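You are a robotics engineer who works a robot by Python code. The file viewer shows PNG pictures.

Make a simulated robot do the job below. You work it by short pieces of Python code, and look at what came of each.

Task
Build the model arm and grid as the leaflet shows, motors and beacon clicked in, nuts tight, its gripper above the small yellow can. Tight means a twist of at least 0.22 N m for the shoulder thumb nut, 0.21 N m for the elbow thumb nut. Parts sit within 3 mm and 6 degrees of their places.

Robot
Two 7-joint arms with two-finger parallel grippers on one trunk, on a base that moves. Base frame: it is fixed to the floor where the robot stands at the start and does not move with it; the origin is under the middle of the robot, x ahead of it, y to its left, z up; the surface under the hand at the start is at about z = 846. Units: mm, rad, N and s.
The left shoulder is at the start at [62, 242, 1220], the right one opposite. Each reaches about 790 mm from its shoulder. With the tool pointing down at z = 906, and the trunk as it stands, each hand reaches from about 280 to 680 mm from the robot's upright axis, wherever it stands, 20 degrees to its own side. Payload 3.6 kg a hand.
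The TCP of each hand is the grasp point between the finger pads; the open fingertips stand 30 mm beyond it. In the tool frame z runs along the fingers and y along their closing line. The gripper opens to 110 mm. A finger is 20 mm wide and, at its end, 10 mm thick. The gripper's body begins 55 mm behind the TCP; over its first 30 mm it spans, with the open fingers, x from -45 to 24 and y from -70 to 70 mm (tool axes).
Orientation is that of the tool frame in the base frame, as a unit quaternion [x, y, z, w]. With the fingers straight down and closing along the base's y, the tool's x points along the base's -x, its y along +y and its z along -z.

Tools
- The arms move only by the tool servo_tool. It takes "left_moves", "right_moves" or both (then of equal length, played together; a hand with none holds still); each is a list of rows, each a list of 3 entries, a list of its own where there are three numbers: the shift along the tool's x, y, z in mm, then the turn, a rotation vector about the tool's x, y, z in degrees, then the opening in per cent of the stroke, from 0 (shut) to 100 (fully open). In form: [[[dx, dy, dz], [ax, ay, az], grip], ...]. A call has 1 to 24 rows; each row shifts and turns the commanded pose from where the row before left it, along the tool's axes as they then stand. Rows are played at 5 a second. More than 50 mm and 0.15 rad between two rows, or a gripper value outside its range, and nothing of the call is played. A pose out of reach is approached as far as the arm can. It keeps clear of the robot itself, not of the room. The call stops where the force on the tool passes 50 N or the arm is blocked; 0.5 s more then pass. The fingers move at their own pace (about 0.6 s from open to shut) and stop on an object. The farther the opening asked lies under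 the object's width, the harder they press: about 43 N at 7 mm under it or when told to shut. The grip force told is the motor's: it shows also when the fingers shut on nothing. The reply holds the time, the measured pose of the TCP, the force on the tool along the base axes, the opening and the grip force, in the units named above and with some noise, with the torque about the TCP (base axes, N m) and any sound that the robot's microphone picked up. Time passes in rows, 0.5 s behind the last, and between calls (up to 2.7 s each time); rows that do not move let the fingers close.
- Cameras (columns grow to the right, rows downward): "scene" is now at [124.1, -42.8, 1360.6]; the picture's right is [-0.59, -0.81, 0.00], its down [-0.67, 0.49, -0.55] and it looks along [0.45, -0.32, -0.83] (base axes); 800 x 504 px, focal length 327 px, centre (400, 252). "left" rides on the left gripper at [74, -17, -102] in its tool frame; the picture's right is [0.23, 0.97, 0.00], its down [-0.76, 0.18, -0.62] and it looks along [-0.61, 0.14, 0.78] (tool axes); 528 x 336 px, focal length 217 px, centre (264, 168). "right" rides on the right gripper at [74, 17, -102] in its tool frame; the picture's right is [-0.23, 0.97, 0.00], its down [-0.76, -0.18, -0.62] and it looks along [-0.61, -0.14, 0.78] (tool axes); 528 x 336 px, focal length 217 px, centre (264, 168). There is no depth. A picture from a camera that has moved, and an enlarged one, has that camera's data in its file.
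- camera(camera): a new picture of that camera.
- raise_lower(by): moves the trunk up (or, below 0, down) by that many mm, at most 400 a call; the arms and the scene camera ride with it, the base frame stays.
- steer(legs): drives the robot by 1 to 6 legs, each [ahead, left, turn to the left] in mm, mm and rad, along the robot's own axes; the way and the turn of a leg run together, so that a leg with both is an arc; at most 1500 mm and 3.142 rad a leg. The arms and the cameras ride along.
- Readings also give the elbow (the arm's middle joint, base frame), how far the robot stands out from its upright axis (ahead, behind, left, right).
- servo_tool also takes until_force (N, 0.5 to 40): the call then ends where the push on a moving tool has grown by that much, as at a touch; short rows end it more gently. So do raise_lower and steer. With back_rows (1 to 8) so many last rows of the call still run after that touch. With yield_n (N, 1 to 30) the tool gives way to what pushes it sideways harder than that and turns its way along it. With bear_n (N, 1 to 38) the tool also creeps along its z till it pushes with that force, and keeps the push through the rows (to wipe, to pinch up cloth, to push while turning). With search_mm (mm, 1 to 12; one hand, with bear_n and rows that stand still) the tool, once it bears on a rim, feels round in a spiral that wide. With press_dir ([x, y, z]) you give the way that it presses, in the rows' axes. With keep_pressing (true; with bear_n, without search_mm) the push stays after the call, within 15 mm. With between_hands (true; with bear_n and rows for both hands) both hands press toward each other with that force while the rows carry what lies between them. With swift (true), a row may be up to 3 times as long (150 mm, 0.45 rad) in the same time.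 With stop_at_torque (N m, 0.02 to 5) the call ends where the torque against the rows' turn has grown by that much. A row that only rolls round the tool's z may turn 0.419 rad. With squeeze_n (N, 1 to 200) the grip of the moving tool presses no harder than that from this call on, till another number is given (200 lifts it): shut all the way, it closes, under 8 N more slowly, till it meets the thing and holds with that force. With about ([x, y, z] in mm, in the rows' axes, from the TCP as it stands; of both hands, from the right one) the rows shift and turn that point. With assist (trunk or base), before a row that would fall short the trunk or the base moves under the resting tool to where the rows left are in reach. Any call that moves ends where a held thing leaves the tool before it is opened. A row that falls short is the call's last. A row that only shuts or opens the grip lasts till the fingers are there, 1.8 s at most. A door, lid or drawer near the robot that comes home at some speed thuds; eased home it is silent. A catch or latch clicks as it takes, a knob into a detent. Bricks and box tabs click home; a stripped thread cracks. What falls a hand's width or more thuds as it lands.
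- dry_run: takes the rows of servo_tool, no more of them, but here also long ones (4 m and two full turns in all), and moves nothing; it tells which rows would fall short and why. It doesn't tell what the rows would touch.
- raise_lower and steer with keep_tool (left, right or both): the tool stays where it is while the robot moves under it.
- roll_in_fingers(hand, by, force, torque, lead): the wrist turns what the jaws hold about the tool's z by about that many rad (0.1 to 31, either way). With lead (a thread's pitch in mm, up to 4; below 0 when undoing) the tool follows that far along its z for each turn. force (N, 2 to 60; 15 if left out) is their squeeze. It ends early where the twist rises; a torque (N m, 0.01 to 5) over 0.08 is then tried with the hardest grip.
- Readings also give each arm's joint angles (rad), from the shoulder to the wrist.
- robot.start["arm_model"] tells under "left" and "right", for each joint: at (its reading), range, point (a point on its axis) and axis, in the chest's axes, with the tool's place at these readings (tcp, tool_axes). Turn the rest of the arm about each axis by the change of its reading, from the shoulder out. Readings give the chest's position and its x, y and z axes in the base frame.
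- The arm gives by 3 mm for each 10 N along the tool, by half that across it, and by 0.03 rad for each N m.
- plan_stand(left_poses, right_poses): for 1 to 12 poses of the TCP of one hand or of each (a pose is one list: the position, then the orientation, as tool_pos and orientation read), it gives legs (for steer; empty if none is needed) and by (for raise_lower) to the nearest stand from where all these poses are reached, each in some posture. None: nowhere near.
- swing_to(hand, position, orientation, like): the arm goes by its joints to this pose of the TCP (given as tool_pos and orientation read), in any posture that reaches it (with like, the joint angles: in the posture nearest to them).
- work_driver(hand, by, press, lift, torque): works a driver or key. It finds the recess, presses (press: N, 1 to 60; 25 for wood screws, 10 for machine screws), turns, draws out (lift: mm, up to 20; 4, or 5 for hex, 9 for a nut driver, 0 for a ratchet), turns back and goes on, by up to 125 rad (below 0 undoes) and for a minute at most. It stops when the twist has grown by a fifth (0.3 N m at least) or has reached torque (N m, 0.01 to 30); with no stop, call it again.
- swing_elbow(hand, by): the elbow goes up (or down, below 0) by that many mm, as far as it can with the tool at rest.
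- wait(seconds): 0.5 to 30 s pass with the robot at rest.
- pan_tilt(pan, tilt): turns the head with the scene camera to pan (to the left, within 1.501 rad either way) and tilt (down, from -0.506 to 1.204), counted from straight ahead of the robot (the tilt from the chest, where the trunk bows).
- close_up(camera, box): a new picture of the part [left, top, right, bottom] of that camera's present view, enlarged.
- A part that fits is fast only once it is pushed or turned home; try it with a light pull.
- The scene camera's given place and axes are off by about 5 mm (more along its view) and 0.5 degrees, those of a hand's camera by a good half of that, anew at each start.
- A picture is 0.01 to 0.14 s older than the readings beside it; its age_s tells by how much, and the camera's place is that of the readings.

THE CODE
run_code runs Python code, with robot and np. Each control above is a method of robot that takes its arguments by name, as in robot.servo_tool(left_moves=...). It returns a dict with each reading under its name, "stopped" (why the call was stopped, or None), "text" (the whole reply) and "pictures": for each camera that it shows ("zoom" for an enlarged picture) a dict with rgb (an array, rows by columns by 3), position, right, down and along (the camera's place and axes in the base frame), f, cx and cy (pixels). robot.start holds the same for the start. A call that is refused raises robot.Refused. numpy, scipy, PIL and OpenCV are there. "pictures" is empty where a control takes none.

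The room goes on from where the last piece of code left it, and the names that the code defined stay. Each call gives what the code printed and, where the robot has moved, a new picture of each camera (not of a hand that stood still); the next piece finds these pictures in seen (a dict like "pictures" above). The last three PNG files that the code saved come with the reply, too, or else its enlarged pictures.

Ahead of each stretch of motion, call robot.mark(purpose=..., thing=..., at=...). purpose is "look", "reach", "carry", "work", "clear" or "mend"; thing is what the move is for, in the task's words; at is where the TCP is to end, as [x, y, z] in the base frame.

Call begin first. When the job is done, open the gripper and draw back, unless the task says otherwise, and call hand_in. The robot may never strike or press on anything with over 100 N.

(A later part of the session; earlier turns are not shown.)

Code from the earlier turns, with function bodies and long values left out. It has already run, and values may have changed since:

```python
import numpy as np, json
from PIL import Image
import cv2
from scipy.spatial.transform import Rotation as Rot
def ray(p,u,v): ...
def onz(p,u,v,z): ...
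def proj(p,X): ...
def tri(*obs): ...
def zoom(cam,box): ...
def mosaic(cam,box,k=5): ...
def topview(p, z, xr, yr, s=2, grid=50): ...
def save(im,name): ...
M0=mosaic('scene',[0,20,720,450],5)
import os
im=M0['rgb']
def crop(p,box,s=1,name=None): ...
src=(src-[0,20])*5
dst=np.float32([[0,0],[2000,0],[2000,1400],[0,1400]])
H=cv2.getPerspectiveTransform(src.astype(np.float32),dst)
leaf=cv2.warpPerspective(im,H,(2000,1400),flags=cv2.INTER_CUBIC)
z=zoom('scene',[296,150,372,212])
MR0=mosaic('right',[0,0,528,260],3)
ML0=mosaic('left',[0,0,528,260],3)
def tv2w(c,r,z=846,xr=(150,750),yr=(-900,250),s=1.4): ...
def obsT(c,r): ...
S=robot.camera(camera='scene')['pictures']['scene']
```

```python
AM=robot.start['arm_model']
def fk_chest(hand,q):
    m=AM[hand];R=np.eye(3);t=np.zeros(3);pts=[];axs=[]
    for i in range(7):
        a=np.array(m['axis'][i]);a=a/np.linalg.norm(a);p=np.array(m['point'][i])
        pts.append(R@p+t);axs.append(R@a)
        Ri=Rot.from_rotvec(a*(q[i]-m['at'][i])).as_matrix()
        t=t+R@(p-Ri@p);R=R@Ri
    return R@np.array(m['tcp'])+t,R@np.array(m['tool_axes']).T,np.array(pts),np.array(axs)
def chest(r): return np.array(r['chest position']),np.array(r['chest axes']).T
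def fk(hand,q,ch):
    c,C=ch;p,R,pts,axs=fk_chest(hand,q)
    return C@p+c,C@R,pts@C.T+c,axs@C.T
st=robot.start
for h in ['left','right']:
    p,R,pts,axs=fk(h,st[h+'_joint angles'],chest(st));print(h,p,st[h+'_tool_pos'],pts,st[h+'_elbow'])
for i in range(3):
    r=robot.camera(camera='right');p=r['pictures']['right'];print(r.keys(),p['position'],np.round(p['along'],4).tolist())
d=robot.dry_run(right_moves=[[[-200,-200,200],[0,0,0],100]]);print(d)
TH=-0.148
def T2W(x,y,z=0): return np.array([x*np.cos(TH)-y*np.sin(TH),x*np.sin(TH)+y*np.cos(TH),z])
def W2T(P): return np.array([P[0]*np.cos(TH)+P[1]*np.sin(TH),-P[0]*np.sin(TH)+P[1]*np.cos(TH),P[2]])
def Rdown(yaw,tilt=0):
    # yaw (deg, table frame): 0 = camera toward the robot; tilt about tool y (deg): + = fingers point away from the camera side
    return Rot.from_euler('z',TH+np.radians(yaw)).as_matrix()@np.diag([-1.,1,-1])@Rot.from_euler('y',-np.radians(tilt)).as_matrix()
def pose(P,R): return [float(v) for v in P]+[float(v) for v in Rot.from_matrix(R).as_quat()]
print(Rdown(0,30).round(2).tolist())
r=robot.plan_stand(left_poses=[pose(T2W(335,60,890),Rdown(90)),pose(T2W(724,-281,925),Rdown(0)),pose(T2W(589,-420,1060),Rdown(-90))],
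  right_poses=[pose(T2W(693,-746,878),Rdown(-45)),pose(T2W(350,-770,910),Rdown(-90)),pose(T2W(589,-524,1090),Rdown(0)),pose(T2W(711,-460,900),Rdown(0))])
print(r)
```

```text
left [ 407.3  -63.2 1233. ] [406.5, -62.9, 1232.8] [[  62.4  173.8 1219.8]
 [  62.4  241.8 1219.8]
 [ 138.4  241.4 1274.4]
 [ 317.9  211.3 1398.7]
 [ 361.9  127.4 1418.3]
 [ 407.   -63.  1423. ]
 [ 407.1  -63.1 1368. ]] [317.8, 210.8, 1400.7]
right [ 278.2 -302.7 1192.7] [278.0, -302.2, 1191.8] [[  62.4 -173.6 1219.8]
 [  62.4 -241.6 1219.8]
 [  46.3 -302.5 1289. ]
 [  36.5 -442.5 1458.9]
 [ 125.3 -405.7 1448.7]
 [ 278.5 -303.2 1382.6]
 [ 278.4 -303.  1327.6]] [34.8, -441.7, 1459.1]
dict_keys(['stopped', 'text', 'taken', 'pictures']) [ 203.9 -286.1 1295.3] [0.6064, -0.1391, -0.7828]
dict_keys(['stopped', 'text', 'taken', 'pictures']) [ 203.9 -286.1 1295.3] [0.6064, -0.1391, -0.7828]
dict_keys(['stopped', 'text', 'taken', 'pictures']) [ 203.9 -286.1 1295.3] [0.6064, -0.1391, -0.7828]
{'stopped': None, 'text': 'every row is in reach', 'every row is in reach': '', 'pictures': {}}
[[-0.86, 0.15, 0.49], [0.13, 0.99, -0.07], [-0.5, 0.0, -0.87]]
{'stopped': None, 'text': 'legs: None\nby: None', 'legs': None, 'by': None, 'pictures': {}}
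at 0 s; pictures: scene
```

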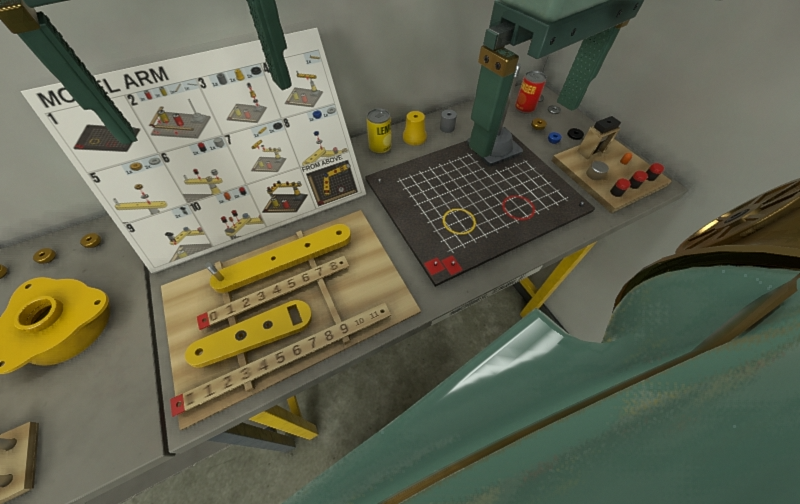

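```python
def ps(L=None,Rr=None):
    kw={}
    if L: kw['left_poses']=L
    if Rr: kw['right_poses']=Rr
    r=robot.plan_stand(**kw)
    if r['legs'] is None: return None
    x,y,h=st['robot x, y, heading']
    for a,l,t in r['legs']:
        x+=a*np.cos(h+t/2)-l*np.sin(h+t/2);y+=a*np.sin(h+t/2)+l*np.cos(h+t/2);h+=t
    return r['legs'],r['by'],W2T([x,y,0])[:2],round(np.degrees(h-TH),1)
A=pose(T2W(693,-746,878),Rdown(-45));B=pose(T2W(350,-770,910),Rdown(-90));C=pose(T2W(589,-524,1090),Rdown(0));D=pose(T2W(711,-460,900),Rdown(0));E=pose(T2W(724,-281,925),Rdown(0))
print(ps(None,[A]));print(ps(None,[A,B]));print(ps(None,[A,B,C]));print(ps(None,[A,B,C,D]));print(ps(None,[A,B,C,D,E]))
print(ps([pose(T2W(335,60,890),Rdown(90))],[A,B,C]))
print(ps([pose(T2W(335,60,890),Rdown(0))],[A,B,C]))
print(ps([pose(T2W(335,60,890),Rdown(90)),pose(T2W(589,-420,1060),Rdown(-90))],None))
print(ps([pose(T2W(335,60,890),Rdown(-90)),pose(T2W(589,-420,1060),Rdown(-90))],None))
```

```text
([[150.0, -375.0, 0.0]], 0.0, array([ 201.1, -349. ]), np.float64(8.6))
([[150.0, -300.0, 0.0]], 0.0, array([ 189.9, -274.8]), np.float64(8.6))
([[150.0, -300.0, 0.0]], 0.0, array([ 189.9, -274.8]), np.float64(8.6))
([[150.0, -300.0, 0.0]], 0.0, array([ 189.9, -274.8]), np.float64(8.6))
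([[150.0, -300.0, 0.0], [0.0, 0.0, 0.262]], 0.0, array([ 189.9, -274.8]), np.float64(23.6))
([[150.0, -300.0, 0.0], [0.0, 0.0, 0.262]], 0.0, array([ 189.9, -274.8]), np.float64(23.6))
([[150.0, -300.0, 0.0], [0.0, 0.0, 0.262]], 0.0, array([ 189.9, -274.8]), np.float64(23.6))
([[75.0, -450.0, 0.0]], 0.0, array([ 138.2, -434.3]), np.float64(8.6))
([[75.0, -450.0, 0.0]], 0.0, array([ 138.2, -434.3]), np.float64(8.6))
at 0 s; pictures: scene
```

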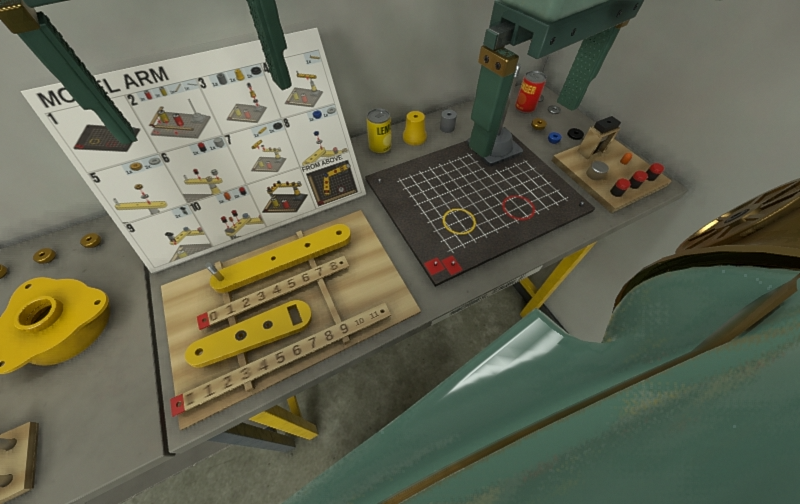

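```python
from scipy.optimize import least_squares
from scipy import ndimage as ndi
CAL={'scene':np.zeros(6),'left':np.zeros(6),'right':np.zeros(6)}  # dt (cam axes, mm), rotvec (cam axes, rad)
def camR(p):
    R=np.array([p['right'],p['down'],p['along']],float).T
    U,_,Vt=np.linalg.svd(R);return U@Vt
def cor(p,c=None):
    if p.get('corrected'): p=p['raw']
    c=CAL[p['cam']] if c is None else c
    R=camR(p);q=dict(p);q['position']=np.array(p['position'])+R@c[:3]
    R2=R@Rot.from_rotvec(c[3:]).as_matrix()
    q['right'],q['down'],q['along']=R2.T;q['corrected']=True;q['raw']=p
    return q
M0['cam']='scene';MR0['cam']='right';ML0['cam']='left'
PL=np.array([343.,-320.,857.,-0.148,25.])  # x,y,z,yaw,pitch
def G2W(i,j,pl=None,dz=0):
    pl=PL if pl is None else pl
    b=np.array([np.cos(pl[3]),np.sin(pl[3]),0]);a=np.array([np.sin(pl[3]),-np.cos(pl[3]),0])
    i=np.asarray(i,float)[...,None];j=np.asarray(j,float)[...,None]
    return pl[:3]+a*i*pl[4]+b*j*pl[4]+np.array([0,0,dz])
def sample(p,X):
    uv=proj(p,X).astype(np.float32)
    return cv2.remap(p['rgb'],uv[...,0]-0.5,uv[...,1]-0.5,cv2.INTER_LINEAR)
def find_grid(p,verbose=False):
    # p: corrected picture; returns list of (i,j,u,v)
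    s=50 # px per cell
    I,J=np.meshgrid(np.arange(-1*s,12*s+1)/s,np.arange(-1*s,9*s+1)/s)
    im=sample(p,G2W(I,J)).astype(np.float32)
    g=im.min(2)
    n=18;yy,xx=np.mgrid[-n:n+1,-n:n+1]
    T=np.maximum(np.exp(-xx**2/(2*1.6**2)),np.exp(-yy**2/(2*1.6**2))).astype(np.float32)
    n2=12;T=T[n-n2:n+n2+1,n-n2:n+n2+1].copy()
    cc=cv2.matchTemplate(g,T,cv2.TM_CCOEFF_NORMED)
    out=[]
    for i in range(12):
        for j in range(9):
            c=(i+1)*s-n2;r=(j+1)*s-n2;w=20
            sub=cc[r-w:r+w+1,c-w:c+w+1]
            a,b=np.unravel_index(sub.argmax(),sub.shape)
            if sub[a,b]<0.86 or a in(0,2*w) or b in(0,2*w): continue
            dy=0.5*(sub[a-1,b]-sub[a+1,b])/(sub[a-1,b]-2*sub[a,b]+sub[a+1,b]);dx=0.5*(sub[a,b-1]-sub[a,b+1])/(sub[a,b-1]-2*sub[a,b]+sub[a,b+1])
            X=G2W(i+(b-w+dx)/s,j+(a-w+dy)/s)
            u,v=proj(p,X);out.append((i,j,u,v))
    return np.array(out)
GOBS=[]
for p in (M0,MR0,ML0):
    g=find_grid(cor(p));print(p['cam'],len(g))
    d=np.array([onz(cor(p),u,v,PL[2])-G2W(i,j) for i,j,u,v in g]);print(d.mean(0),d.std(0))
    GOBS.append((p,g))
def pnp(p,g):
    def f(c): return ((proj(cor(p,c),G2W(g[:,0],g[:,1]))-g[:,2:])).ravel()
    r=least_squares(f,np.zeros(6),x_scale=[1,1,1,.002,.002,.002]);return r.x,np.std(r.fun)
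for p,g in GOBS:
    c,s_=pnp(p,g);print(p['cam'],c[:3],np.degrees(c[3:]).round(2).tolist(),s_)
```

```text
scene 88
[ 0.4 -0.4  0. ] [1.2 1.  0. ]
right 81
[2.1 1.3 0. ] [1.3 0.8 0. ]
left 38
[ 6.5 -3.3  0. ] [0.6 1.  0. ]
scene [ 0.1 -1.4 10.1] [-0.04, 0.2, -0.15] 0.5315071925378211
right [-0.1 -0.2 -4.9] [-0.06, -0.17, 0.55] 0.30847535799718145
left [-1.7 -5.7  0.8] [-0.14, 0.04, 0.41] 0.4529105137619912
at 0 s; pictures: none, as the robot has not moved
```

```python
def jac(hand,q,ch):
    p,R,pts,axs=fk(hand,q,ch)
    J=np.vstack([np.cross(axs,p-pts).T/300,axs.T]);return p,R,pts,J
RNG=np.array(AM['left']['range'])
def ik(hand,P,R,q0,ch,iters=100,center=0.0):
    q=np.array(q0,float)
    for k in range(iters):
        p,Rc,pts,J=jac(hand,q,ch)
        e=np.r_[(P-p)/300,Rot.from_matrix(R@Rc.T).as_rotvec()]
        if np.linalg.norm(e)<2e-4 and center==0: break
        n=np.linalg.norm(e); 
        if n>0.3: e*=0.3/n
        W=np.ones(7)
        for _ in range(3):
            Jw=J*W;Jp=(Jw.T@np.linalg.inv(Jw@Jw.T+1e-4*np.eye(6)));dq=W*(Jp@e)
            bad=((q+dq<RNG[:,0])|(q+dq>RNG[:,1]))&(W>0)
            if not bad.any(): break
            W[bad]=0
        q=np.clip(q+dq,RNG[:,0],RNG[:,1])
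    p,Rc,pts,J=jac(hand,q,ch)
    return q,np.linalg.norm(P-p)+300*np.linalg.norm(Rot.from_matrix(R@Rc.T).as_rotvec()),pts
def chest_at(xt,yt,hd=0,dz=0):
    c,C=chest(st);c=c-np.array([-3.3,0,0]);Rz=Rot.from_euler('z',TH+np.radians(hd)).as_matrix()
    return T2W(xt,yt,dz)+Rz@c,Rz@C
def swivel(hand,pts):
    s,e,w=pts[1],pts[3],pts[5];a=(w-s)/np.linalg.norm(w-s)
    up=np.array([0,0,1.]);up=up-a*(a@up);up/=np.linalg.norm(up);out=np.cross(a,up)*(1 if hand=='right' else -1)
    v=e-s;return np.degrees(np.arctan2(v@out,v@up))  # 0 up, 90 out, 180 down
def ik_sw(hand,P,R,sw,q0,ch):
    def f(q):
        p,Rc,pts,_=fk(hand,q,ch)
        return np.r_[(P-p)/300,Rot.from_matrix(R@Rc.T).as_rotvec(),0.02*np.radians((swivel(hand,pts)-sw+180)%360-180)]
    r=least_squares(f,np.clip(q0,RNG[:,0]+1e-3,RNG[:,1]-1e-3),bounds=(RNG[:,0],RNG[:,1]),max_nfev=60)
    return r.x,np.linalg.norm(r.fun[:6])*300,fk(hand,r.x,ch)[2]
ch=chest_at(100,-290)
RP={'redcan':(690,-690,930,0,15),'redring':(411,-442,940,0,15),'bw':(539,-728,878,-30,0),'post':(589,-524,1090,0,0),'cone':(718,-373,915,0,35),'w2':(693,-746,877,-20,0),'motor3':(350,-770,910,-90,0),'cw':(410,-660,905,-90,0),'stud':(575,-370,1110,0,0),'slot':(437,-317,1100,-108,0),'slot2':(437,-317,1100,-18,0)}
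np.set_printoptions(precision=2)
for sg in (1,-1):
  print('q6 sign',sg)
  for sw in (35,70):
    for n,(x,y,z,yaw,tl) in RP.items():
        best=None
        for q5 in (-2,0,2):
          for q7 in (-2,0,2):
            q,e,pts=ik_sw('right',T2W(x,y,z),Rdown(yaw,tl),sw,[1.5,0.5,-1.5,1.3,q5,sg*1.5,q7],ch)
            sc=e+abs(swivel('right',pts)-sw)*0.1+(100 if np.sign(q[5])!=sg else 0)
            if best is None or sc<best[0]: best=(sc,q,e,pts)
            if best[0]<0.3: break
          if best[0]<0.3: break
        print(n,sw,best[1],round(best[2],1),W2T(best[3][3]).round(),round(swivel('right',best[3])))
```

```text
q6 sign 1
redcan 35 [ 2.01  0.74 -2.57  1.31 -1.36  0.79 -3.  ] 0.2 [ 403. -730. 1273.] 45
redring 35 [ 2.22  0.26 -2.57  2.51 -2.51  0.99 -1.03] 5.1 [ 442. -596. 1353.] 39
bw 35 [ 2.03  1.08 -2.57  1.66 -1.71  1.02 -2.44] 0.0 [ 326. -799. 1250.] 54
post 35 [ 2.5   0.52 -2.57  1.76 -1.23  1.24 -2.79] 0.0 [ 375. -673. 1405.] 43
cone 35 [ 1.95  0.04 -2.55  1.42 -2.16  0.69 -1.53] 0.0 [ 474. -526. 1275.] 35
w2 35 [ 1.67  0.55 -2.54  0.62 -1.03  1.24  2.97] 0.0 [ 439. -682. 1190.] 35
motor3 35 [-0.01  2.06 -0.78  2.2  -1.82  0.65 -1.24] 0.0 [ 203. -817. 1345.] 35
cw 35 [ 2.16  1.46 -2.57  2.28 -2.27  1.36 -1.08] 0.1 [ 222. -840. 1221.] 72
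stud 35 [ 2.48  0.17 -2.4   1.66 -1.05  1.23 -2.57] 0.0 [ 400. -563. 1425.] 35
slot 35 [ 2.59  0.12 -2.18  2.09 -1.09  1.05 -0.15] 0.0 [ 373. -546. 1455.] 35
slot2 35 [ 2.59  0.12 -2.18  2.09 -1.09  1.05 -1.72] 0.0 [ 373. -546. 1455.] 35
redcan 70 [ 1.79  0.88 -2.11  1.31 -1.78  1.06 -3.  ] 0.1 [ 383. -757. 1227.] 66
redring 70 [ 1.84  0.62 -2.18  2.51 -2.62  1.52 -1.57] 5.1 [ 433. -694. 1243.] 70
bw 70 [ 1.66  1.22 -2.03  1.66 -1.99  1.28 -2.51] 0.0 [ 298. -815. 1203.] 70
post 70 [ 2.18  0.76 -2.06  1.76 -1.74  1.66 -2.76] 0.0 [ 387. -727. 1324.] 70
cone 70 [ 1.66  0.29 -2.02  1.42 -2.52  1.11 -1.95] 0.0 [ 472. -594. 1197.] 70
w2 70 [ 1.47  0.66 -1.77  0.61 -1.82  1.47  3.  ] 0.4 [ 422. -700. 1156.] 74
motor3 70 [ 1.4   1.87 -1.79  2.2  -2.18  1.32 -1.56] 0.0 [ 102. -838. 1232.] 70
cw 70 [ 2.17  1.46 -2.57  2.29 -2.27  1.36 -1.09] 0.0 [ 222. -840. 1221.] 72
stud 70 [ 2.1   0.4  -1.85  1.66 -1.73  1.72 -2.48] 0.0 [ 443. -626. 1331.] 70
slot 70 [ 2.11  0.32 -1.73  2.09 -1.71  1.63 -0.04] 0.0 [ 446. -602. 1341.] 70
slot2 70 [ 2.11  0.32 -1.73  2.09 -1.71  1.63 -1.61] 0.0 [ 446. -602. 1341.] 70
q6 sign -1
redcan 35 [ 2.01  0.74 -2.57  1.31  2.19 -0.8   0.55] 0.0 [ 403. -730. 1273.] 45
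redring 35 [ 2.22  0.26 -2.57  2.51  1.16 -0.99  2.64] 5.1 [ 441. -597. 1353.] 39
bw 35 [ 2.03  1.08 -2.57  1.66  1.97 -1.02  1.25] 0.0 [ 326. -799. 1250.] 54
post 35 [ 2.5   0.52 -2.57  1.76  2.6  -1.24  1.04] 0.0 [ 375. -673. 1405.] 43
cone 35 [ 1.95  0.04 -2.55  1.42  1.34 -0.69  1.97] 0.0 [ 474. -526. 1275.] 35
w2 35 [ 1.67  0.55 -2.54  0.62  2.79 -1.24  0.51] 0.0 [ 439. -682. 1190.] 35
motor3 35 [-0.01  2.06 -0.78  2.2   1.66 -0.65  2.23] 0.0 [ 202. -817. 1345.] 35
cw 35 [ 2.16  1.46 -2.57  2.29  1.63 -1.36  2.82] 0.1 [ 222. -840. 1221.] 72
stud 35 [ 2.48  0.17 -2.4   1.66  2.77 -1.23  1.25] 0.0 [ 400. -563. 1425.] 35
slot 35 [ 2.59  0.12 -2.18  2.09  2.62 -1.05 -2.73] 0.0 [ 373. -546. 1455.] 35
slot2 35 [ 2.59  0.12 -2.18  2.09  2.62 -1.05  1.98] 0.0 [ 373. -546. 1455.] 35
redcan 70 [ 1.73  0.9  -2.01  1.31  1.9  -1.11  0.73] 0.0 [ 380. -760. 1217.] 70
redring 70 [ 1.84  0.62 -2.18  2.51  1.4  -1.51  2.46] 5.1 [ 433. -693. 1244.] 70
bw 70 [ 1.66  1.22 -2.03  1.66  1.87 -1.28  1.34] 0.0 [ 298. -815. 1203.] 70
post 70 [ 2.18  0.76 -2.06  1.76  2.4  -1.66  1.38] 0.0 [ 387. -727. 1324.] 70
cone 70 [ 1.66  0.29 -2.02  1.42  1.22 -1.11  1.8 ] 0.0 [ 472. -594. 1197.] 70
w2 70 [ 1.5   0.66 -1.86  0.62  2.23 -1.44  0.7 ] 0.0 [ 423. -700. 1161.] 70
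motor3 70 [ 1.4   1.87 -1.79  2.2   1.7  -1.32  2.32] 0.0 [ 102. -838. 1232.] 70
cw 70 [ 2.17  1.46 -2.57  2.29  1.63 -1.36  2.82] 0.0 [ 222. -840. 1221.] 72
stud 70 [ 2.1   0.4  -1.85  1.66  2.46 -1.72  1.71] 0.0 [ 443. -626. 1331.] 70
slot 70 [ 2.11  0.32 -1.73  2.09  2.4  -1.63 -2.21] 0.0 [ 446. -602. 1341.] 70
slot2 70 [ 2.11  0.32 -1.73  2.09  2.4  -1.63  2.5 ] 0.0 [ 446. -602. 1341.] 70
at 0 s; pictures: none, as the robot has not moved
```

```python
def enum(hand,P,R,sw,sg,ch):
    best=None
    for q5 in (-1.8,1.8,0):
      for q7 in (-1.8,1.8,0):
        q,e,pts=ik_sw(hand,P,R,sw,[0.8,0.6,-0.8,1.5,q5,sg*1.9,q7],ch)
        sc=e+abs(swivel(hand,pts)-sw)*0.1+(100 if np.sign(q[5])!=sg else 0)
        if best is None or sc<best[0]: best=(sc,q,e,pts)
        if best[0]<0.3: return best
    return best
ch=chest_at(100,-260)
RP={'redcan':(690,-690,930,-25,15,110),'redring':(411,-442,940,-25,15,120),'bw':(539,-728,878,-30,0,125),'post':(589,-524,1090,-35,0,95),'cone':(718,-373,915,0,35,120),'w2':(693,-746,877,-25,12,120),'motor3':(350,-770,910,-90,0,125),'cw':(410,-660,905,-60,0,125),'stud':(575,-370,1110,-20,0,95),'slot2':(437,-317,1130,-18,0,90)}
LP={'r11':(335,60,880,-90,20,110),'r11p':(330,-420,890,-90,20,110),'r8':(453,48,880,-90,0,110),'r8p':(440,-250,890,0,0,110),'ycan':(724,-281,930,-20,25,110),'yring':(437,-317,940,-20,25,110),'up':(503,75,885,-90,35,110),'upp':(580,-415,1060,-85,35,110),'fore':(389,50,885,90,35,110),'forep':(460,-333,1090,-18,35,110)}
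for hand,PP in (('right',RP),('left',LP)):
  for sg in (1,-1):
    print(hand,'q6 sign',sg)
    for n,(x,y,z,yaw,tl,sw) in PP.items():
        b=enum(hand,T2W(x,y,z),Rdown(yaw,tl),sw,sg,ch)
        print(' ',n,b[1],round(b[2],1),W2T(b[3][3]).round(),round(swivel(hand,b[3])))
```

```text
right q6 sign 1
  redcan [ 1.11  0.86 -0.94  1.26 -2.66  1.7  -2.94] 0.0 [ 361. -722. 1113.] 110
  redring [ 0.8   0.74 -1.11  2.51  2.73  2.72 -2.46] 4.5 [ 332. -692. 1035.] 120
  bw [0.4  0.68 0.06 1.59 2.86 2.45 2.68] 0.0 [ 260. -699.  995.] 142
  post [ 1.74  0.88 -1.44  1.76 -2.25  2.14 -2.39] 0.0 [ 385. -724. 1234.] 95
  cone [ 1.31  0.43 -1.5   1.47 -2.86  1.39 -2.35] 0.1 [ 442. -605. 1114.] 99
  w2 [ 0.98  0.69 -0.56  0.9  -2.86  1.68  3.  ] 1.8 [ 372. -688. 1076.] 128
  motor3 [-0.31  0.65  0.73  2.11  2.86  2.69 -2.87] 0.0 [  88. -706.  995.] 133
  cw [-0.09  0.73  0.26  2.23  2.86  2.68 -2.94] 0.0 [ 145. -715.  991.] 132
  stud [ 1.76  0.5  -1.41  1.71 -2.25  2.18 -2.33] 0.0 [ 452. -626. 1245.] 95
  slot2 [ 1.86  0.42 -1.39  2.13 -2.02  2.1  -1.8 ] 0.0 [ 457. -602. 1276.] 90
right q6 sign -1
  redcan [ 1.11  0.86 -0.94  1.26  1.51 -1.7   1.24] 0.0 [ 361. -722. 1113.] 110
  redring [ 0.82  0.75 -1.13  2.51  1.9  -2.69  3.  ] 4.6 [ 334. -694. 1039.] 118
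  bw [ 0.41  0.88 -0.16  1.59  1.67 -2.18  1.41] 0.0 [ 252. -739. 1034.] 125
  post [ 1.74  0.88 -1.44  1.76  2.37 -2.14  2.23] 0.0 [ 385. -725. 1234.] 95
  cone [ 1.07  0.37 -1.12  1.47  0.94 -1.57  1.43] 0.0 [ 418. -590. 1056.] 120
  w2 [ 1.02  0.74 -0.72  0.92  1.38 -1.62  0.9 ] 0.0 [ 370. -698. 1087.] 120
  motor3 [-0.41  0.74  0.72  2.11  1.91 -2.46  2.45] 0.0 [  75. -726. 1020.] 125
  cw [-0.13  0.83  0.23  2.23  1.89 -2.48  2.38] 0.0 [ 143. -736. 1014.] 125
  stud [ 1.76  0.5  -1.41  1.71  2.43 -2.18  2.34] 0.0 [ 452. -626. 1245.] 95
  slot2 [ 1.86  0.42 -1.39  2.13  2.55 -2.1   2.77] 0.0 [ 457. -602. 1276.] 90
left q6 sign 1
  r11 [-0.56  0.86  0.33  2.39 -2.54  1.84  1.42] 0.0 [  63.  224. 1050.] 110
  r11p [ 1.06 -0.1  -1.65  1.87 -2.82  1.69  3.  ] 0.0 [ 413.  -79. 1037.] 119
  r8 [ 0.4   1.03 -0.59  2.18 -2.83  2.05  1.7 ] 0.0 [ 237.  241. 1058.] 110
  r8p [ 1.18  0.28 -1.53  1.95 -2.75  2.03 -2.18] 0.0 [ 435.   39. 1069.] 110
  ycan [ 1.33  0.04 -1.35  1.04 -2.65  1.43 -2.89] 0.0 [ 461.  -33. 1117.] 110
  yring [ 1.07  0.1  -1.48  2.09  2.86  2.32 -2.59] 0.0 [ 422.  -16. 1039.] 121
  up [ 0.28  1.03 -0.3   1.74 -2.03  1.67  1.31] 0.0 [ 220.  245. 1058.] 110
  upp [ 1.47  0.02 -1.29  1.4  -2.14  1.41  2.56] 0.0 [ 472.  -40. 1159.] 110
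  fore [ 1.01  0.95 -1.57  2.34  2.65  2.86 -1.46] 0.0 [ 325.  219. 1091.] 97
  forep [ 1.42 -0.02 -1.31  2.14  2.86  2.64 -2.71] 0.0 [ 468.  -52. 1145.] 111
left q6 sign -1
  r11 [-0.56  0.86  0.33  2.39  1.77 -1.84 -0.56] 0.0 [  63.  224. 1050.] 110
  r11p [ 1.18 -0.12 -1.74  1.87  1.37 -1.56  0.92] 0.0 [ 431.  -84. 1067.] 110
  r8 [ 0.4   1.03 -0.59  2.18  1.69 -2.05 -0.07] 0.0 [ 237.  241. 1058.] 110
  r8p [ 1.18  0.28 -1.53  1.95  1.75 -2.03  2.32] 0.0 [ 435.   39. 1069.] 110
  ycan [ 1.33  0.04 -1.35  1.04  1.31 -1.43  1.07] 0.0 [ 461.  -33. 1117.] 110
  yring [ 1.23  0.1  -1.6   2.09  1.43 -2.14  2.29] 0.0 [ 446.  -15. 1080.] 110
  up [ 0.28  1.03 -0.3   1.74  2.12 -1.67 -0.82] 0.0 [ 220.  245. 1058.] 110
  upp [ 1.47  0.02 -1.29  1.4   1.81 -1.41  0.23] 0.0 [ 472.  -40. 1159.] 110
  fore [ 1.01  0.95 -1.57  2.34  2.11 -2.86 -2.01] 0.0 [ 325.  219. 1091.] 97
  forep [ 1.44 -0.01 -1.32  2.14  1.91 -2.61  2.61] 0.0 [ 469.  -51. 1150.] 110
at 0 s; pictures: none, as the robot has not moved
```

```python
ch=chest_at(95,-250)
LP={'r11p':(364,-365,890,90,0),'r11ph':(364,-365,960,90,0),'r8':(453,48,880,90,0),'r8h':(453,48,960,90,0),'r8p':(480,-232,890,180,0),'ycan':(724,-281,930,10,28),'yring':(437,-317,940,10,28),'up':(503,75,885,-90,30),'upp':(580,-415,1060,-85,30),'fore':(389,50,885,90,20),'forep':(460,-333,1090,-18,20)}
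for n,(x,y,z,yaw,tl) in LP.items():
  for sw in (70,100):
    b=enum('left',T2W(x,y,z),Rdown(yaw,tl),sw,1,ch)
    print(' ',n,b[1],round(b[2],1),W2T(b[3][3]).round(),round(swivel('left',b[3])))
z1=zoom('scene',[410,240,490,290]);z2=zoom('scene',[330,280,410,335]);z3=zoom('scene',[160,370,240,425])
```

```text
r11p [ 1.71 -0.29 -2.04  1.73 -1.99  1.3   0.1 ] 0.0 [ 452. -123. 1212.] 70
  r11p [ 1.34 -0.17 -1.76  1.73 -2.5   1.81 -0.2 ] 0.0 [ 443.  -88. 1110.] 100
  r11ph [ 1.84 -0.25 -1.89  1.81 -1.91  1.41  0.05] 0.0 [ 455. -111. 1255.] 70
  r11ph [ 1.44 -0.17 -1.63  1.81 -2.46  1.97 -0.23] 0.0 [ 454.  -90. 1145.] 100
  r8 [ 1.75  1.12 -2.2   2.17 -2.25  1.28 -0.81] 0.0 [ 319.  262. 1212.] 70
  r8 [ 0.69  1.12 -0.95  2.17 -2.65  1.85 -1.23] 0.0 [ 260.  262. 1096.] 100
  r8h [ 2.14  1.14 -2.36  2.27 -2.07  1.38 -0.88] 0.0 [ 303.  267. 1266.] 70
  r8h [ 0.92  1.19 -0.96  2.27 -2.52  2.02 -1.26] 0.0 [ 271.  273. 1136.] 100
  r8p [ 1.72  0.19 -2.06  1.82 -2.03  1.29  1.29] 0.0 [ 472.   24. 1214.] 70
  r8p [ 1.32  0.29 -1.62  1.82 -2.53  1.83  0.98] 0.0 [ 447.   54. 1108.] 100
  ycan [ 1.63 -0.16 -1.98  0.87 -2.21  1.27 -2.11] 0.0 [ 463.  -83. 1189.] 70
  ycan [ 1.42 -0.12 -1.53  0.87 -2.73  1.52 -2.32] 0.0 [ 456.  -73. 1139.] 100
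  yring [ 1.77 -0.2  -2.    1.92 -2.56  1.78 -1.29] 0.0 [ 461.  -97. 1234.] 70
  yring [ 1.25 -0.07 -1.64  1.92  2.86  2.52 -2.08] 0.0 [ 440.  -58. 1087.] 109
  up [ 1.58  1.26 -2.01  1.79 -1.4   0.99  1.53] 0.0 [ 279.  281. 1195.] 70
  up [ 0.48  1.14 -0.61  1.79 -1.94  1.49  1.48] 0.0 [ 234.  269. 1094.] 100
  upp [ 1.9  -0.06 -1.84  1.28 -1.42  1.    2.62] 0.0 [ 465.  -56. 1276.] 70
  upp [ 1.6  -0.04 -1.43  1.28 -2.    1.38  2.56] 0.0 [ 470.  -51. 1195.] 100
  fore [ 1.69  0.97 -2.26  2.38 -2.66  1.77 -0.58] 0.0 [ 355.  237. 1202.] 70
  fore [ 0.58  1.01 -1.    2.38  2.86  2.58 -1.47] 0.0 [ 258.  243. 1060.] 108
  forep [ 2.04  0.01 -1.69  1.93 -2.11  1.62 -1.99] 0.0 [ 455.  -35. 1324.] 70
  forep [ 1.63 -0.01 -1.37  1.93 -2.72  2.24 -2.4 ] 0.0 [ 472.  -40. 1207.] 100
at 0 s; pictures: 084_zoom.png, 085_zoom.png, 086_zoom.png
```

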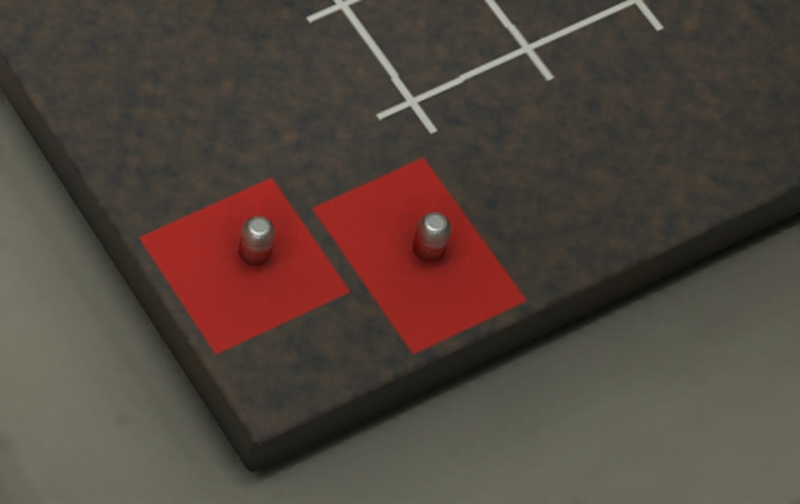

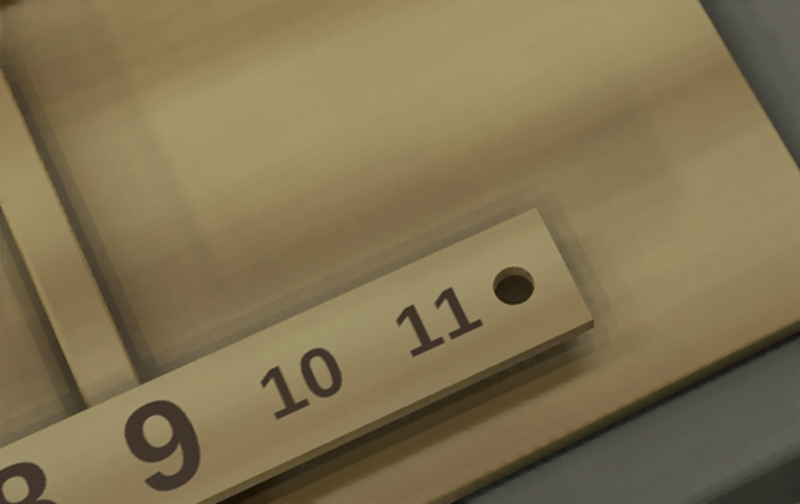

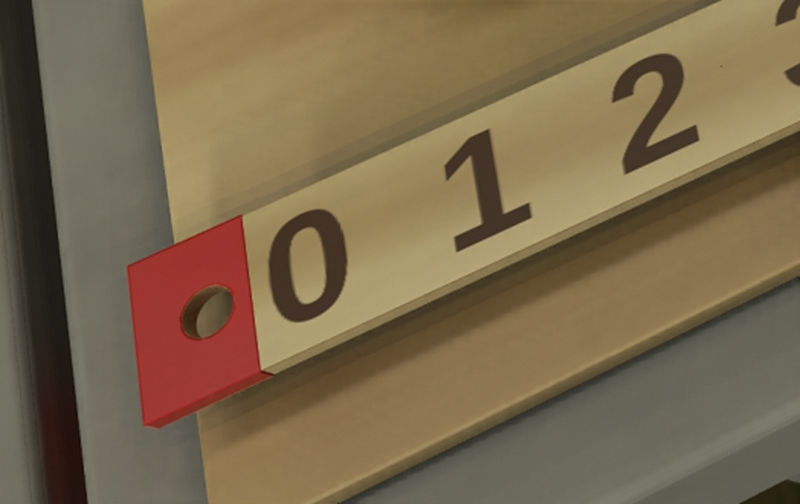

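```python
def fit_circle(p,C,r,w=2.0,sign=0,arcs=None,fixr=False,chan=None,it=3):
    # horizontal circle at height C[2]; sign>0: brighter outside
    C=np.array(C,float);th=np.radians(np.arange(0,360,4.0))
    if arcs is not None:
        d=np.degrees(th);m=np.zeros(len(th),bool)
        for a,b in arcs: m|=((d-a)%360)<=((b-a)%360 or 360)
        th=th[m]
    for k in range(it):
        rs=np.arange(max(r-w,0.2),r+w,0.05)
        X=np.stack([C[0]+np.outer(np.cos(th),rs),C[1]+np.outer(np.sin(th),rs),np.full((len(th),len(rs)),C[2])],-1)
        im=sample(p,X).astype(float)
        if chan is not None: im=(im@np.array(chan,float))[...,None]
        g=ndi.gaussian_filter1d(im,3,axis=1,order=1,mode='nearest')
        gg=np.linalg.norm(g,axis=2) if sign==0 else sign*g.sum(2)
        i=gg.argmax(1);ok=(i>1)&(i<len(rs)-2)
        P=X[np.arange(len(th)),i,:2][ok]
        if len(P)<6: return None
        f=(lambda c:np.hypot(*(P-c[:2]).T)-(r if fixr else c[2]))
        s=least_squares(f,[C[0],C[1],r],loss='cauchy',f_scale=0.15)
        C[:2]=s.x[:2]
        if not fixr: r=s.x[2]
        w=max(w*0.6,0.7)
    return C,r,float(np.median(abs(s.fun)))
def patch(p,C,half=15,s=10,circ=(),lab=None):
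    # plan view in the table frame: up = back, left = left
    a=np.arange(half,-half,-1/s)-0.5/s;Y,X=np.meshgrid(a,a)
    ex,ey=T2W(1,0),T2W(0,1)
    im=np.ascontiguousarray(sample(p,np.array(C)+X[...,None]*ex+Y[...,None]*ey))
    for Cc,r in circ:
        th=np.radians(np.arange(0,360,10.));Q=np.array(Cc)+np.stack([r*np.cos(th),r*np.sin(th),0*th],-1)
        Q=np.array([onz(p,*proj(p,q),C[2]) for q in Q])-np.array(C)
        for q in Q: cv2.circle(im,(int(round((half-q@ey)*s-0.5)),int(round((half-q@ex)*s-0.5))),1,(0,255,255),-1)
    if lab: cv2.putText(im,lab,(3,14),0,0.5,(255,0,255),1)
    return im
def tile(ims,n=5):
    h=max(i.shape[0] for i in ims);w=max(i.shape[1] for i in ims);rows=(len(ims)+n-1)//n
    o=np.zeros((rows*h,min(n,len(ims))*w,3),np.uint8)
    for k,i in enumerate(ims): o[(k//n)*h:(k//n)*h+i.shape[0],(k%n)*w:(k%n)*w+i.shape[1]]=i
    return o
def look(cam,C,k=6):
    # enlarged picture about a point
    b=robot.camera(camera=cam)['pictures'][cam];b['cam']=cam
    u,v=proj(cor(b),C);H,W=b['rgb'].shape[:2];w,h=W/k,H/k
    if not(0<u<W and 0<v<H): return None
    l=min(max(u-w/2,0),W-w);t=min(max(v-h/2,0),H-h)
    z=zoom(cam,[l,t,l+w,t+h]);z['cam']=cam
    return cor(z)
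TIES={}
def addtie(n,p,C): TIES.setdefault(n,[]).append((p['raw'],*proj(p,C)))
init={'r11a':((178+0,0),)}
H0={'r11L':(tv2w(112,526),860,3.5),'r11R':(tv2w(558.5,601),860,3.5),'r8L':(tv2w(211.5,377),860,3.5),'r8R':(tv2w(548,428),860,3.5),'foreP':(tv2w(178,443.5),868,5.7),'upM':(tv2w(411,312),872,4.3),'upP':(tv2w(503,326),872,5.5),'upC':(tv2w(592,339.5),872,5.5)}
ims=[];EST={}
for n,(P,z,r) in H0.items():
    C=onz(M0,*proj(M0,P),z);EST[n]=C
    for cam in ('scene','right','left'):
        p=look(cam,C)
        if p is None: ims.append(np.zeros((240,240,3),np.uint8));continue
        ims.append(patch(p,C,20,6,[(C,r)],n+' '+cam))
save(tile(ims,6),'t.png')
```

```text
at 0 s; pictures: t.png
```

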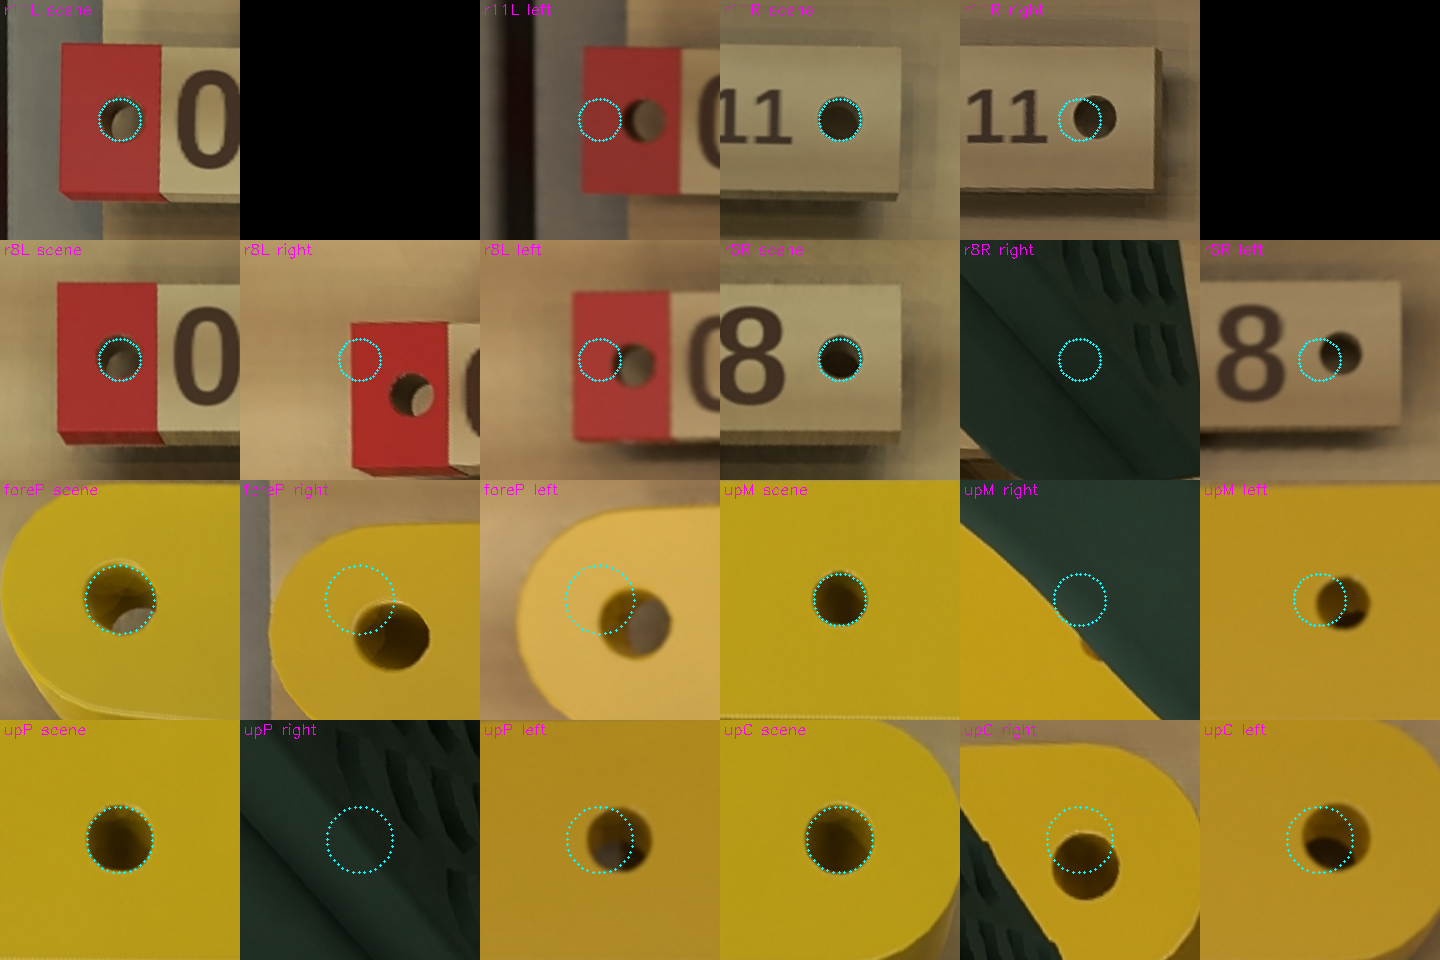

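```python
off={('r11L','scene'):(120,120),('r11L','left'):(643-480,120),('r11R','scene'):(120,120),('r11R','right'):(1094-960,117),('r8L','scene'):(120,120),('r8L','right'):(412-240,394-240),('r8L','left'):(633-480,365-240),('r8R','scene'):(120,120),('r8R','left'):(1340-1200,354-240),
('foreP','scene'):(120,120),('foreP','right'):(392-240,637-480),('foreP','left'):(635-480,624-480),('upM','scene'):(120,120),('upM','left'):(1342-1200,602-480),('upP','scene'):(120,120),('upP','left'):(619-480,840-720),('upC','scene'):(120,120),('upC','right'):(1085-960,866-720),('upC','left'):(1336-1200,837-720)}
ims=[]
for (n,cam),(c,r_) in off.items():
    C=EST[n]+T2W((120-r_)/6,(120-c)/6);p=look(cam,C)
    Cf,rf,e=fit_circle(p,C,H0[n][2],1.0,sign=1);addtie(n,p,Cf);print(n,cam,round(rf,2),round(e,2))
def BA(verbose=True,pitch_sd=0.3,pose_sd=(0.3,0.0008)):
    global PL
    names=[n for n in TIES if len(TIES[n])>1]
    X0=[tri(*[(cor(p),u,v) for p,u,v in TIES[n]])[0] for n in names]
    cams=['scene','left','right']
    key=lambda p:(p['cam'],)+tuple(np.round(p['position'],1))+tuple(np.round(p['along'],4))
    keys=sorted({key(p) for p,g in GOBS}|{key(p) for n in names for p,u,v in TIES[n]})
    ki={k:i for i,k in enumerate(keys)};nk=len(keys)
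    sd=np.r_[[4,4,7],np.radians([.5,.5,.5]),[2.5,2.5,4],np.radians([.3,.3,.3]),[2.5,2.5,4],np.radians([.3,.3,.3])]
    psd=np.tile(np.r_[[pose_sd[0]]*3,[pose_sd[1]]*3],nk)
    G=[(p,g,ki[key(p)]) for p,g in GOBS];Tt=[(i,p,u,v,ki[key(p)]) for i,n in enumerate(names) for p,u,v in TIES[n]]
    base={}
    for p,g,k in G: base[k]=(np.array(p['position']),camR(p),cams.index(p['cam']))
    for i,p,u,v,k in Tt: base[k]=(np.array(p['position']),camR(p),cams.index(p['cam']))
    def f(x,split=False):
        cal=x[:18].reshape(3,6);pl=x[18:23];dp=x[23:23+6*nk].reshape(-1,6);X=x[23+6*nk:].reshape(-1,3)
        cc=np.array([cal[base[k][2]]+dp[k] for k in range(nk)]);RR=Rot.from_rotvec(cc[:,3:]).as_matrix()
        O=[base[k][0]+base[k][1]@cc[k,:3] for k in range(nk)];Rk=[base[k][1]@RR[k] for k in range(nk)]
        def res(p,k,P,uv):
            Y=(P-O[k])@Rk[k];return (Y[...,:2]-(uv-[p['cx'],p['cy']])/p['f']*Y[...,2:3])
        a=[res(p,k,G2W(g[:,0],g[:,1],pl),g[:,2:]).ravel() for p,g,k in G]
        b=[res(p,k,X[i],np.array([u,v])) for i,p,u,v,k in Tt]
        if split: return a,b
        return np.r_[np.concatenate(a)/0.3,np.concatenate(b)/0.2,x[:18]/sd,(pl[4]-25)/pitch_sd,dp.ravel()/psd]
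    x0=np.r_[np.concatenate([CAL[c] for c in cams]),PL,np.zeros(6*nk),np.ravel(X0)]
    xs=np.r_[sd,[1,1,1,.002,.05],psd,np.ones(3*len(names))]
    s=least_squares(f,x0,x_scale=xs,loss='soft_l1',f_scale=2.0,max_nfev=30)
    x=s.x
    for i,c in enumerate(cams): CAL[c]=x[6*i:6*i+6].copy()
    PL=x[18:23].copy();X=x[23+6*nk:].reshape(-1,3)
    for n,P in zip(names,X): EST[n]=P.copy()
    if verbose:
        cov=np.sqrt(np.diag(np.linalg.pinv(s.jac.T@s.jac)))
        for i,c in enumerate(cams): print(c,CAL[c][:3],np.degrees(CAL[c][3:]),'+-',cov[6*i:6*i+3],np.degrees(cov[6*i+3:6*i+6]))
        print('PL',PL[:3],round(PL[3],4),round(PL[4],3),'+-',cov[18:23])
        a,b=f(x,True);print('grid rms',[(G[i][0]['cam'],round(float(np.std(v)),2)) for i,v in enumerate(a)],'tie max',round(float(np.abs(b).max()),2))
        dp=x[23:23+6*nk].reshape(-1,6);print('pose dev max',np.abs(dp[:,:3]).max().round(2),np.degrees(np.abs(dp[:,3:]).max()).round(3))
        if verbose>1:
            for n in names: print(' ',n,W2T(EST[n]))
BA(2)
```

```text
r11L scene 3.8 0.05
r11L left 3.66 0.12
r11R scene 3.63 0.0
r11R right 3.58 0.05
r8L scene 3.56 0.09
r8L right 3.34 0.11
r8L left 3.72 0.1
r8R scene 3.61 0.0
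r8R left 3.52 0.04
foreP scene 5.87 0.1
foreP right 5.77 0.17
foreP left 5.88 0.05
upM scene 4.49 0.05
upM left 4.38 0.05
upP scene 5.5 0.05
upP left 5.39 0.05
upC scene 5.71 0.04
upC right 5.58 0.05
upC left 5.58 0.05
scene [-0.33 -3.46 10.33] [-0.03  0.01 -0.43] +- [2.16 2.23 3.11] [0.06 0.13 0.18]
left [-0.75 -4.77  0.24] [-0.11  0.23  0.11] +- [1.94 2.48 2.9 ] [0.13 0.14 0.17]
right [ 2.66  2.05 -4.69] [-0.08  0.    0.26] +- [2.26 2.09 2.92] [0.08 0.14 0.17]
PL [ 344.36 -316.85  862.83] -0.1419 24.756 +- [2.73 2.48 5.35 0.   0.26]
grid rms [('scene', 0.21), ('right', 0.23), ('left', 0.28)] tie max 0.09
pose dev max 0.05 0.005
  r11L [335.84 202.31 872.11]
  r11R [332.6  -99.25 872.7 ]
  r8L [444.07 152.08 873.14]
  r8R [445.74 -74.62 872.63]
  foreP [388.77 161.45 887.45]
  upM [498.73  26.27 884.02]
  upP [499.1 -34.2 884. ]
  upC [499.34 -92.73 884.1 ]
at 0 s; pictures: 166_zoom.png, 168_zoom.png, 170_zoom.png
```

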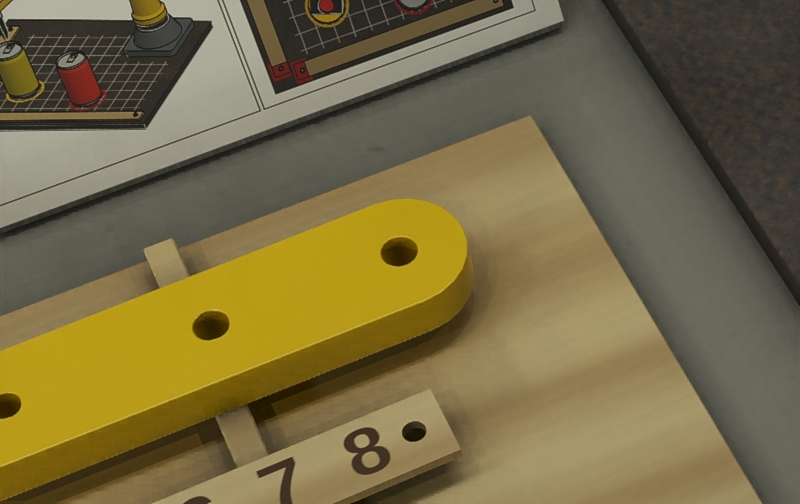

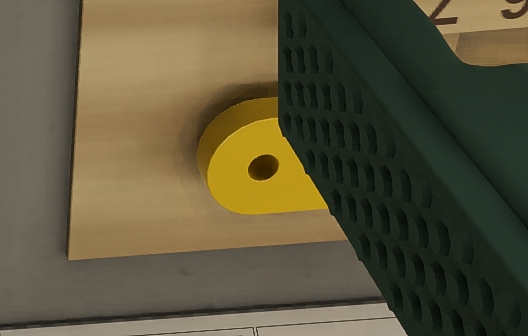

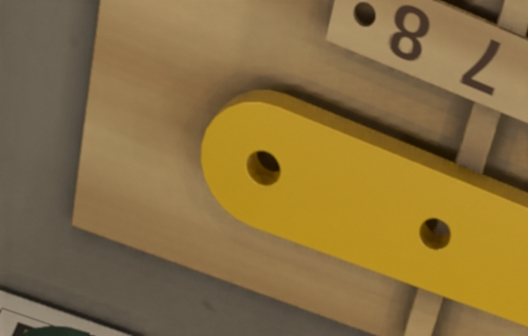

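```python
def tool(r,h): return np.array(r[h+'_tool_pos']),Rot.from_quat(r[h+'_orientation']).as_matrix()
LAST=st
def fingerpics(h,cam,k=6):
    P,R=tool(LAST,h);w=LAST[h+'_gripper_width']/2;out=[]
    for sy in (-1,1):
        p=look(cam,P+R@[0,sy*(w+4),22],k)
        if p is None: continue
        im=p['rgb'].copy()
        for x in (-10,10):
            for y in (w,w+10):
                u,v=proj(p,P+R@[x,sy*y,30]);cv2.circle(im,(int(u),int(v)),2,(255,0,0) if y==w else (0,255,255),-1)
        out.append((p,im))
    return out
FP={(h,c):fingerpics(h,c) for h,c in (('right','scene'),('left','scene'),('right','right'),('left','left'))}
save(tile([i for k in (('right','scene'),('left','scene')) for p,i in FP[k]],2),'f1.png')
save(tile([cv2.resize(i,None,fx=1.5,fy=1.5,interpolation=cv2.INTER_CUBIC) for k in (('right','right'),('left','left')) for p,i in FP[k]],2),'f2.png')
```

```text
at 0 s; pictures: f1.png, f2.png
```

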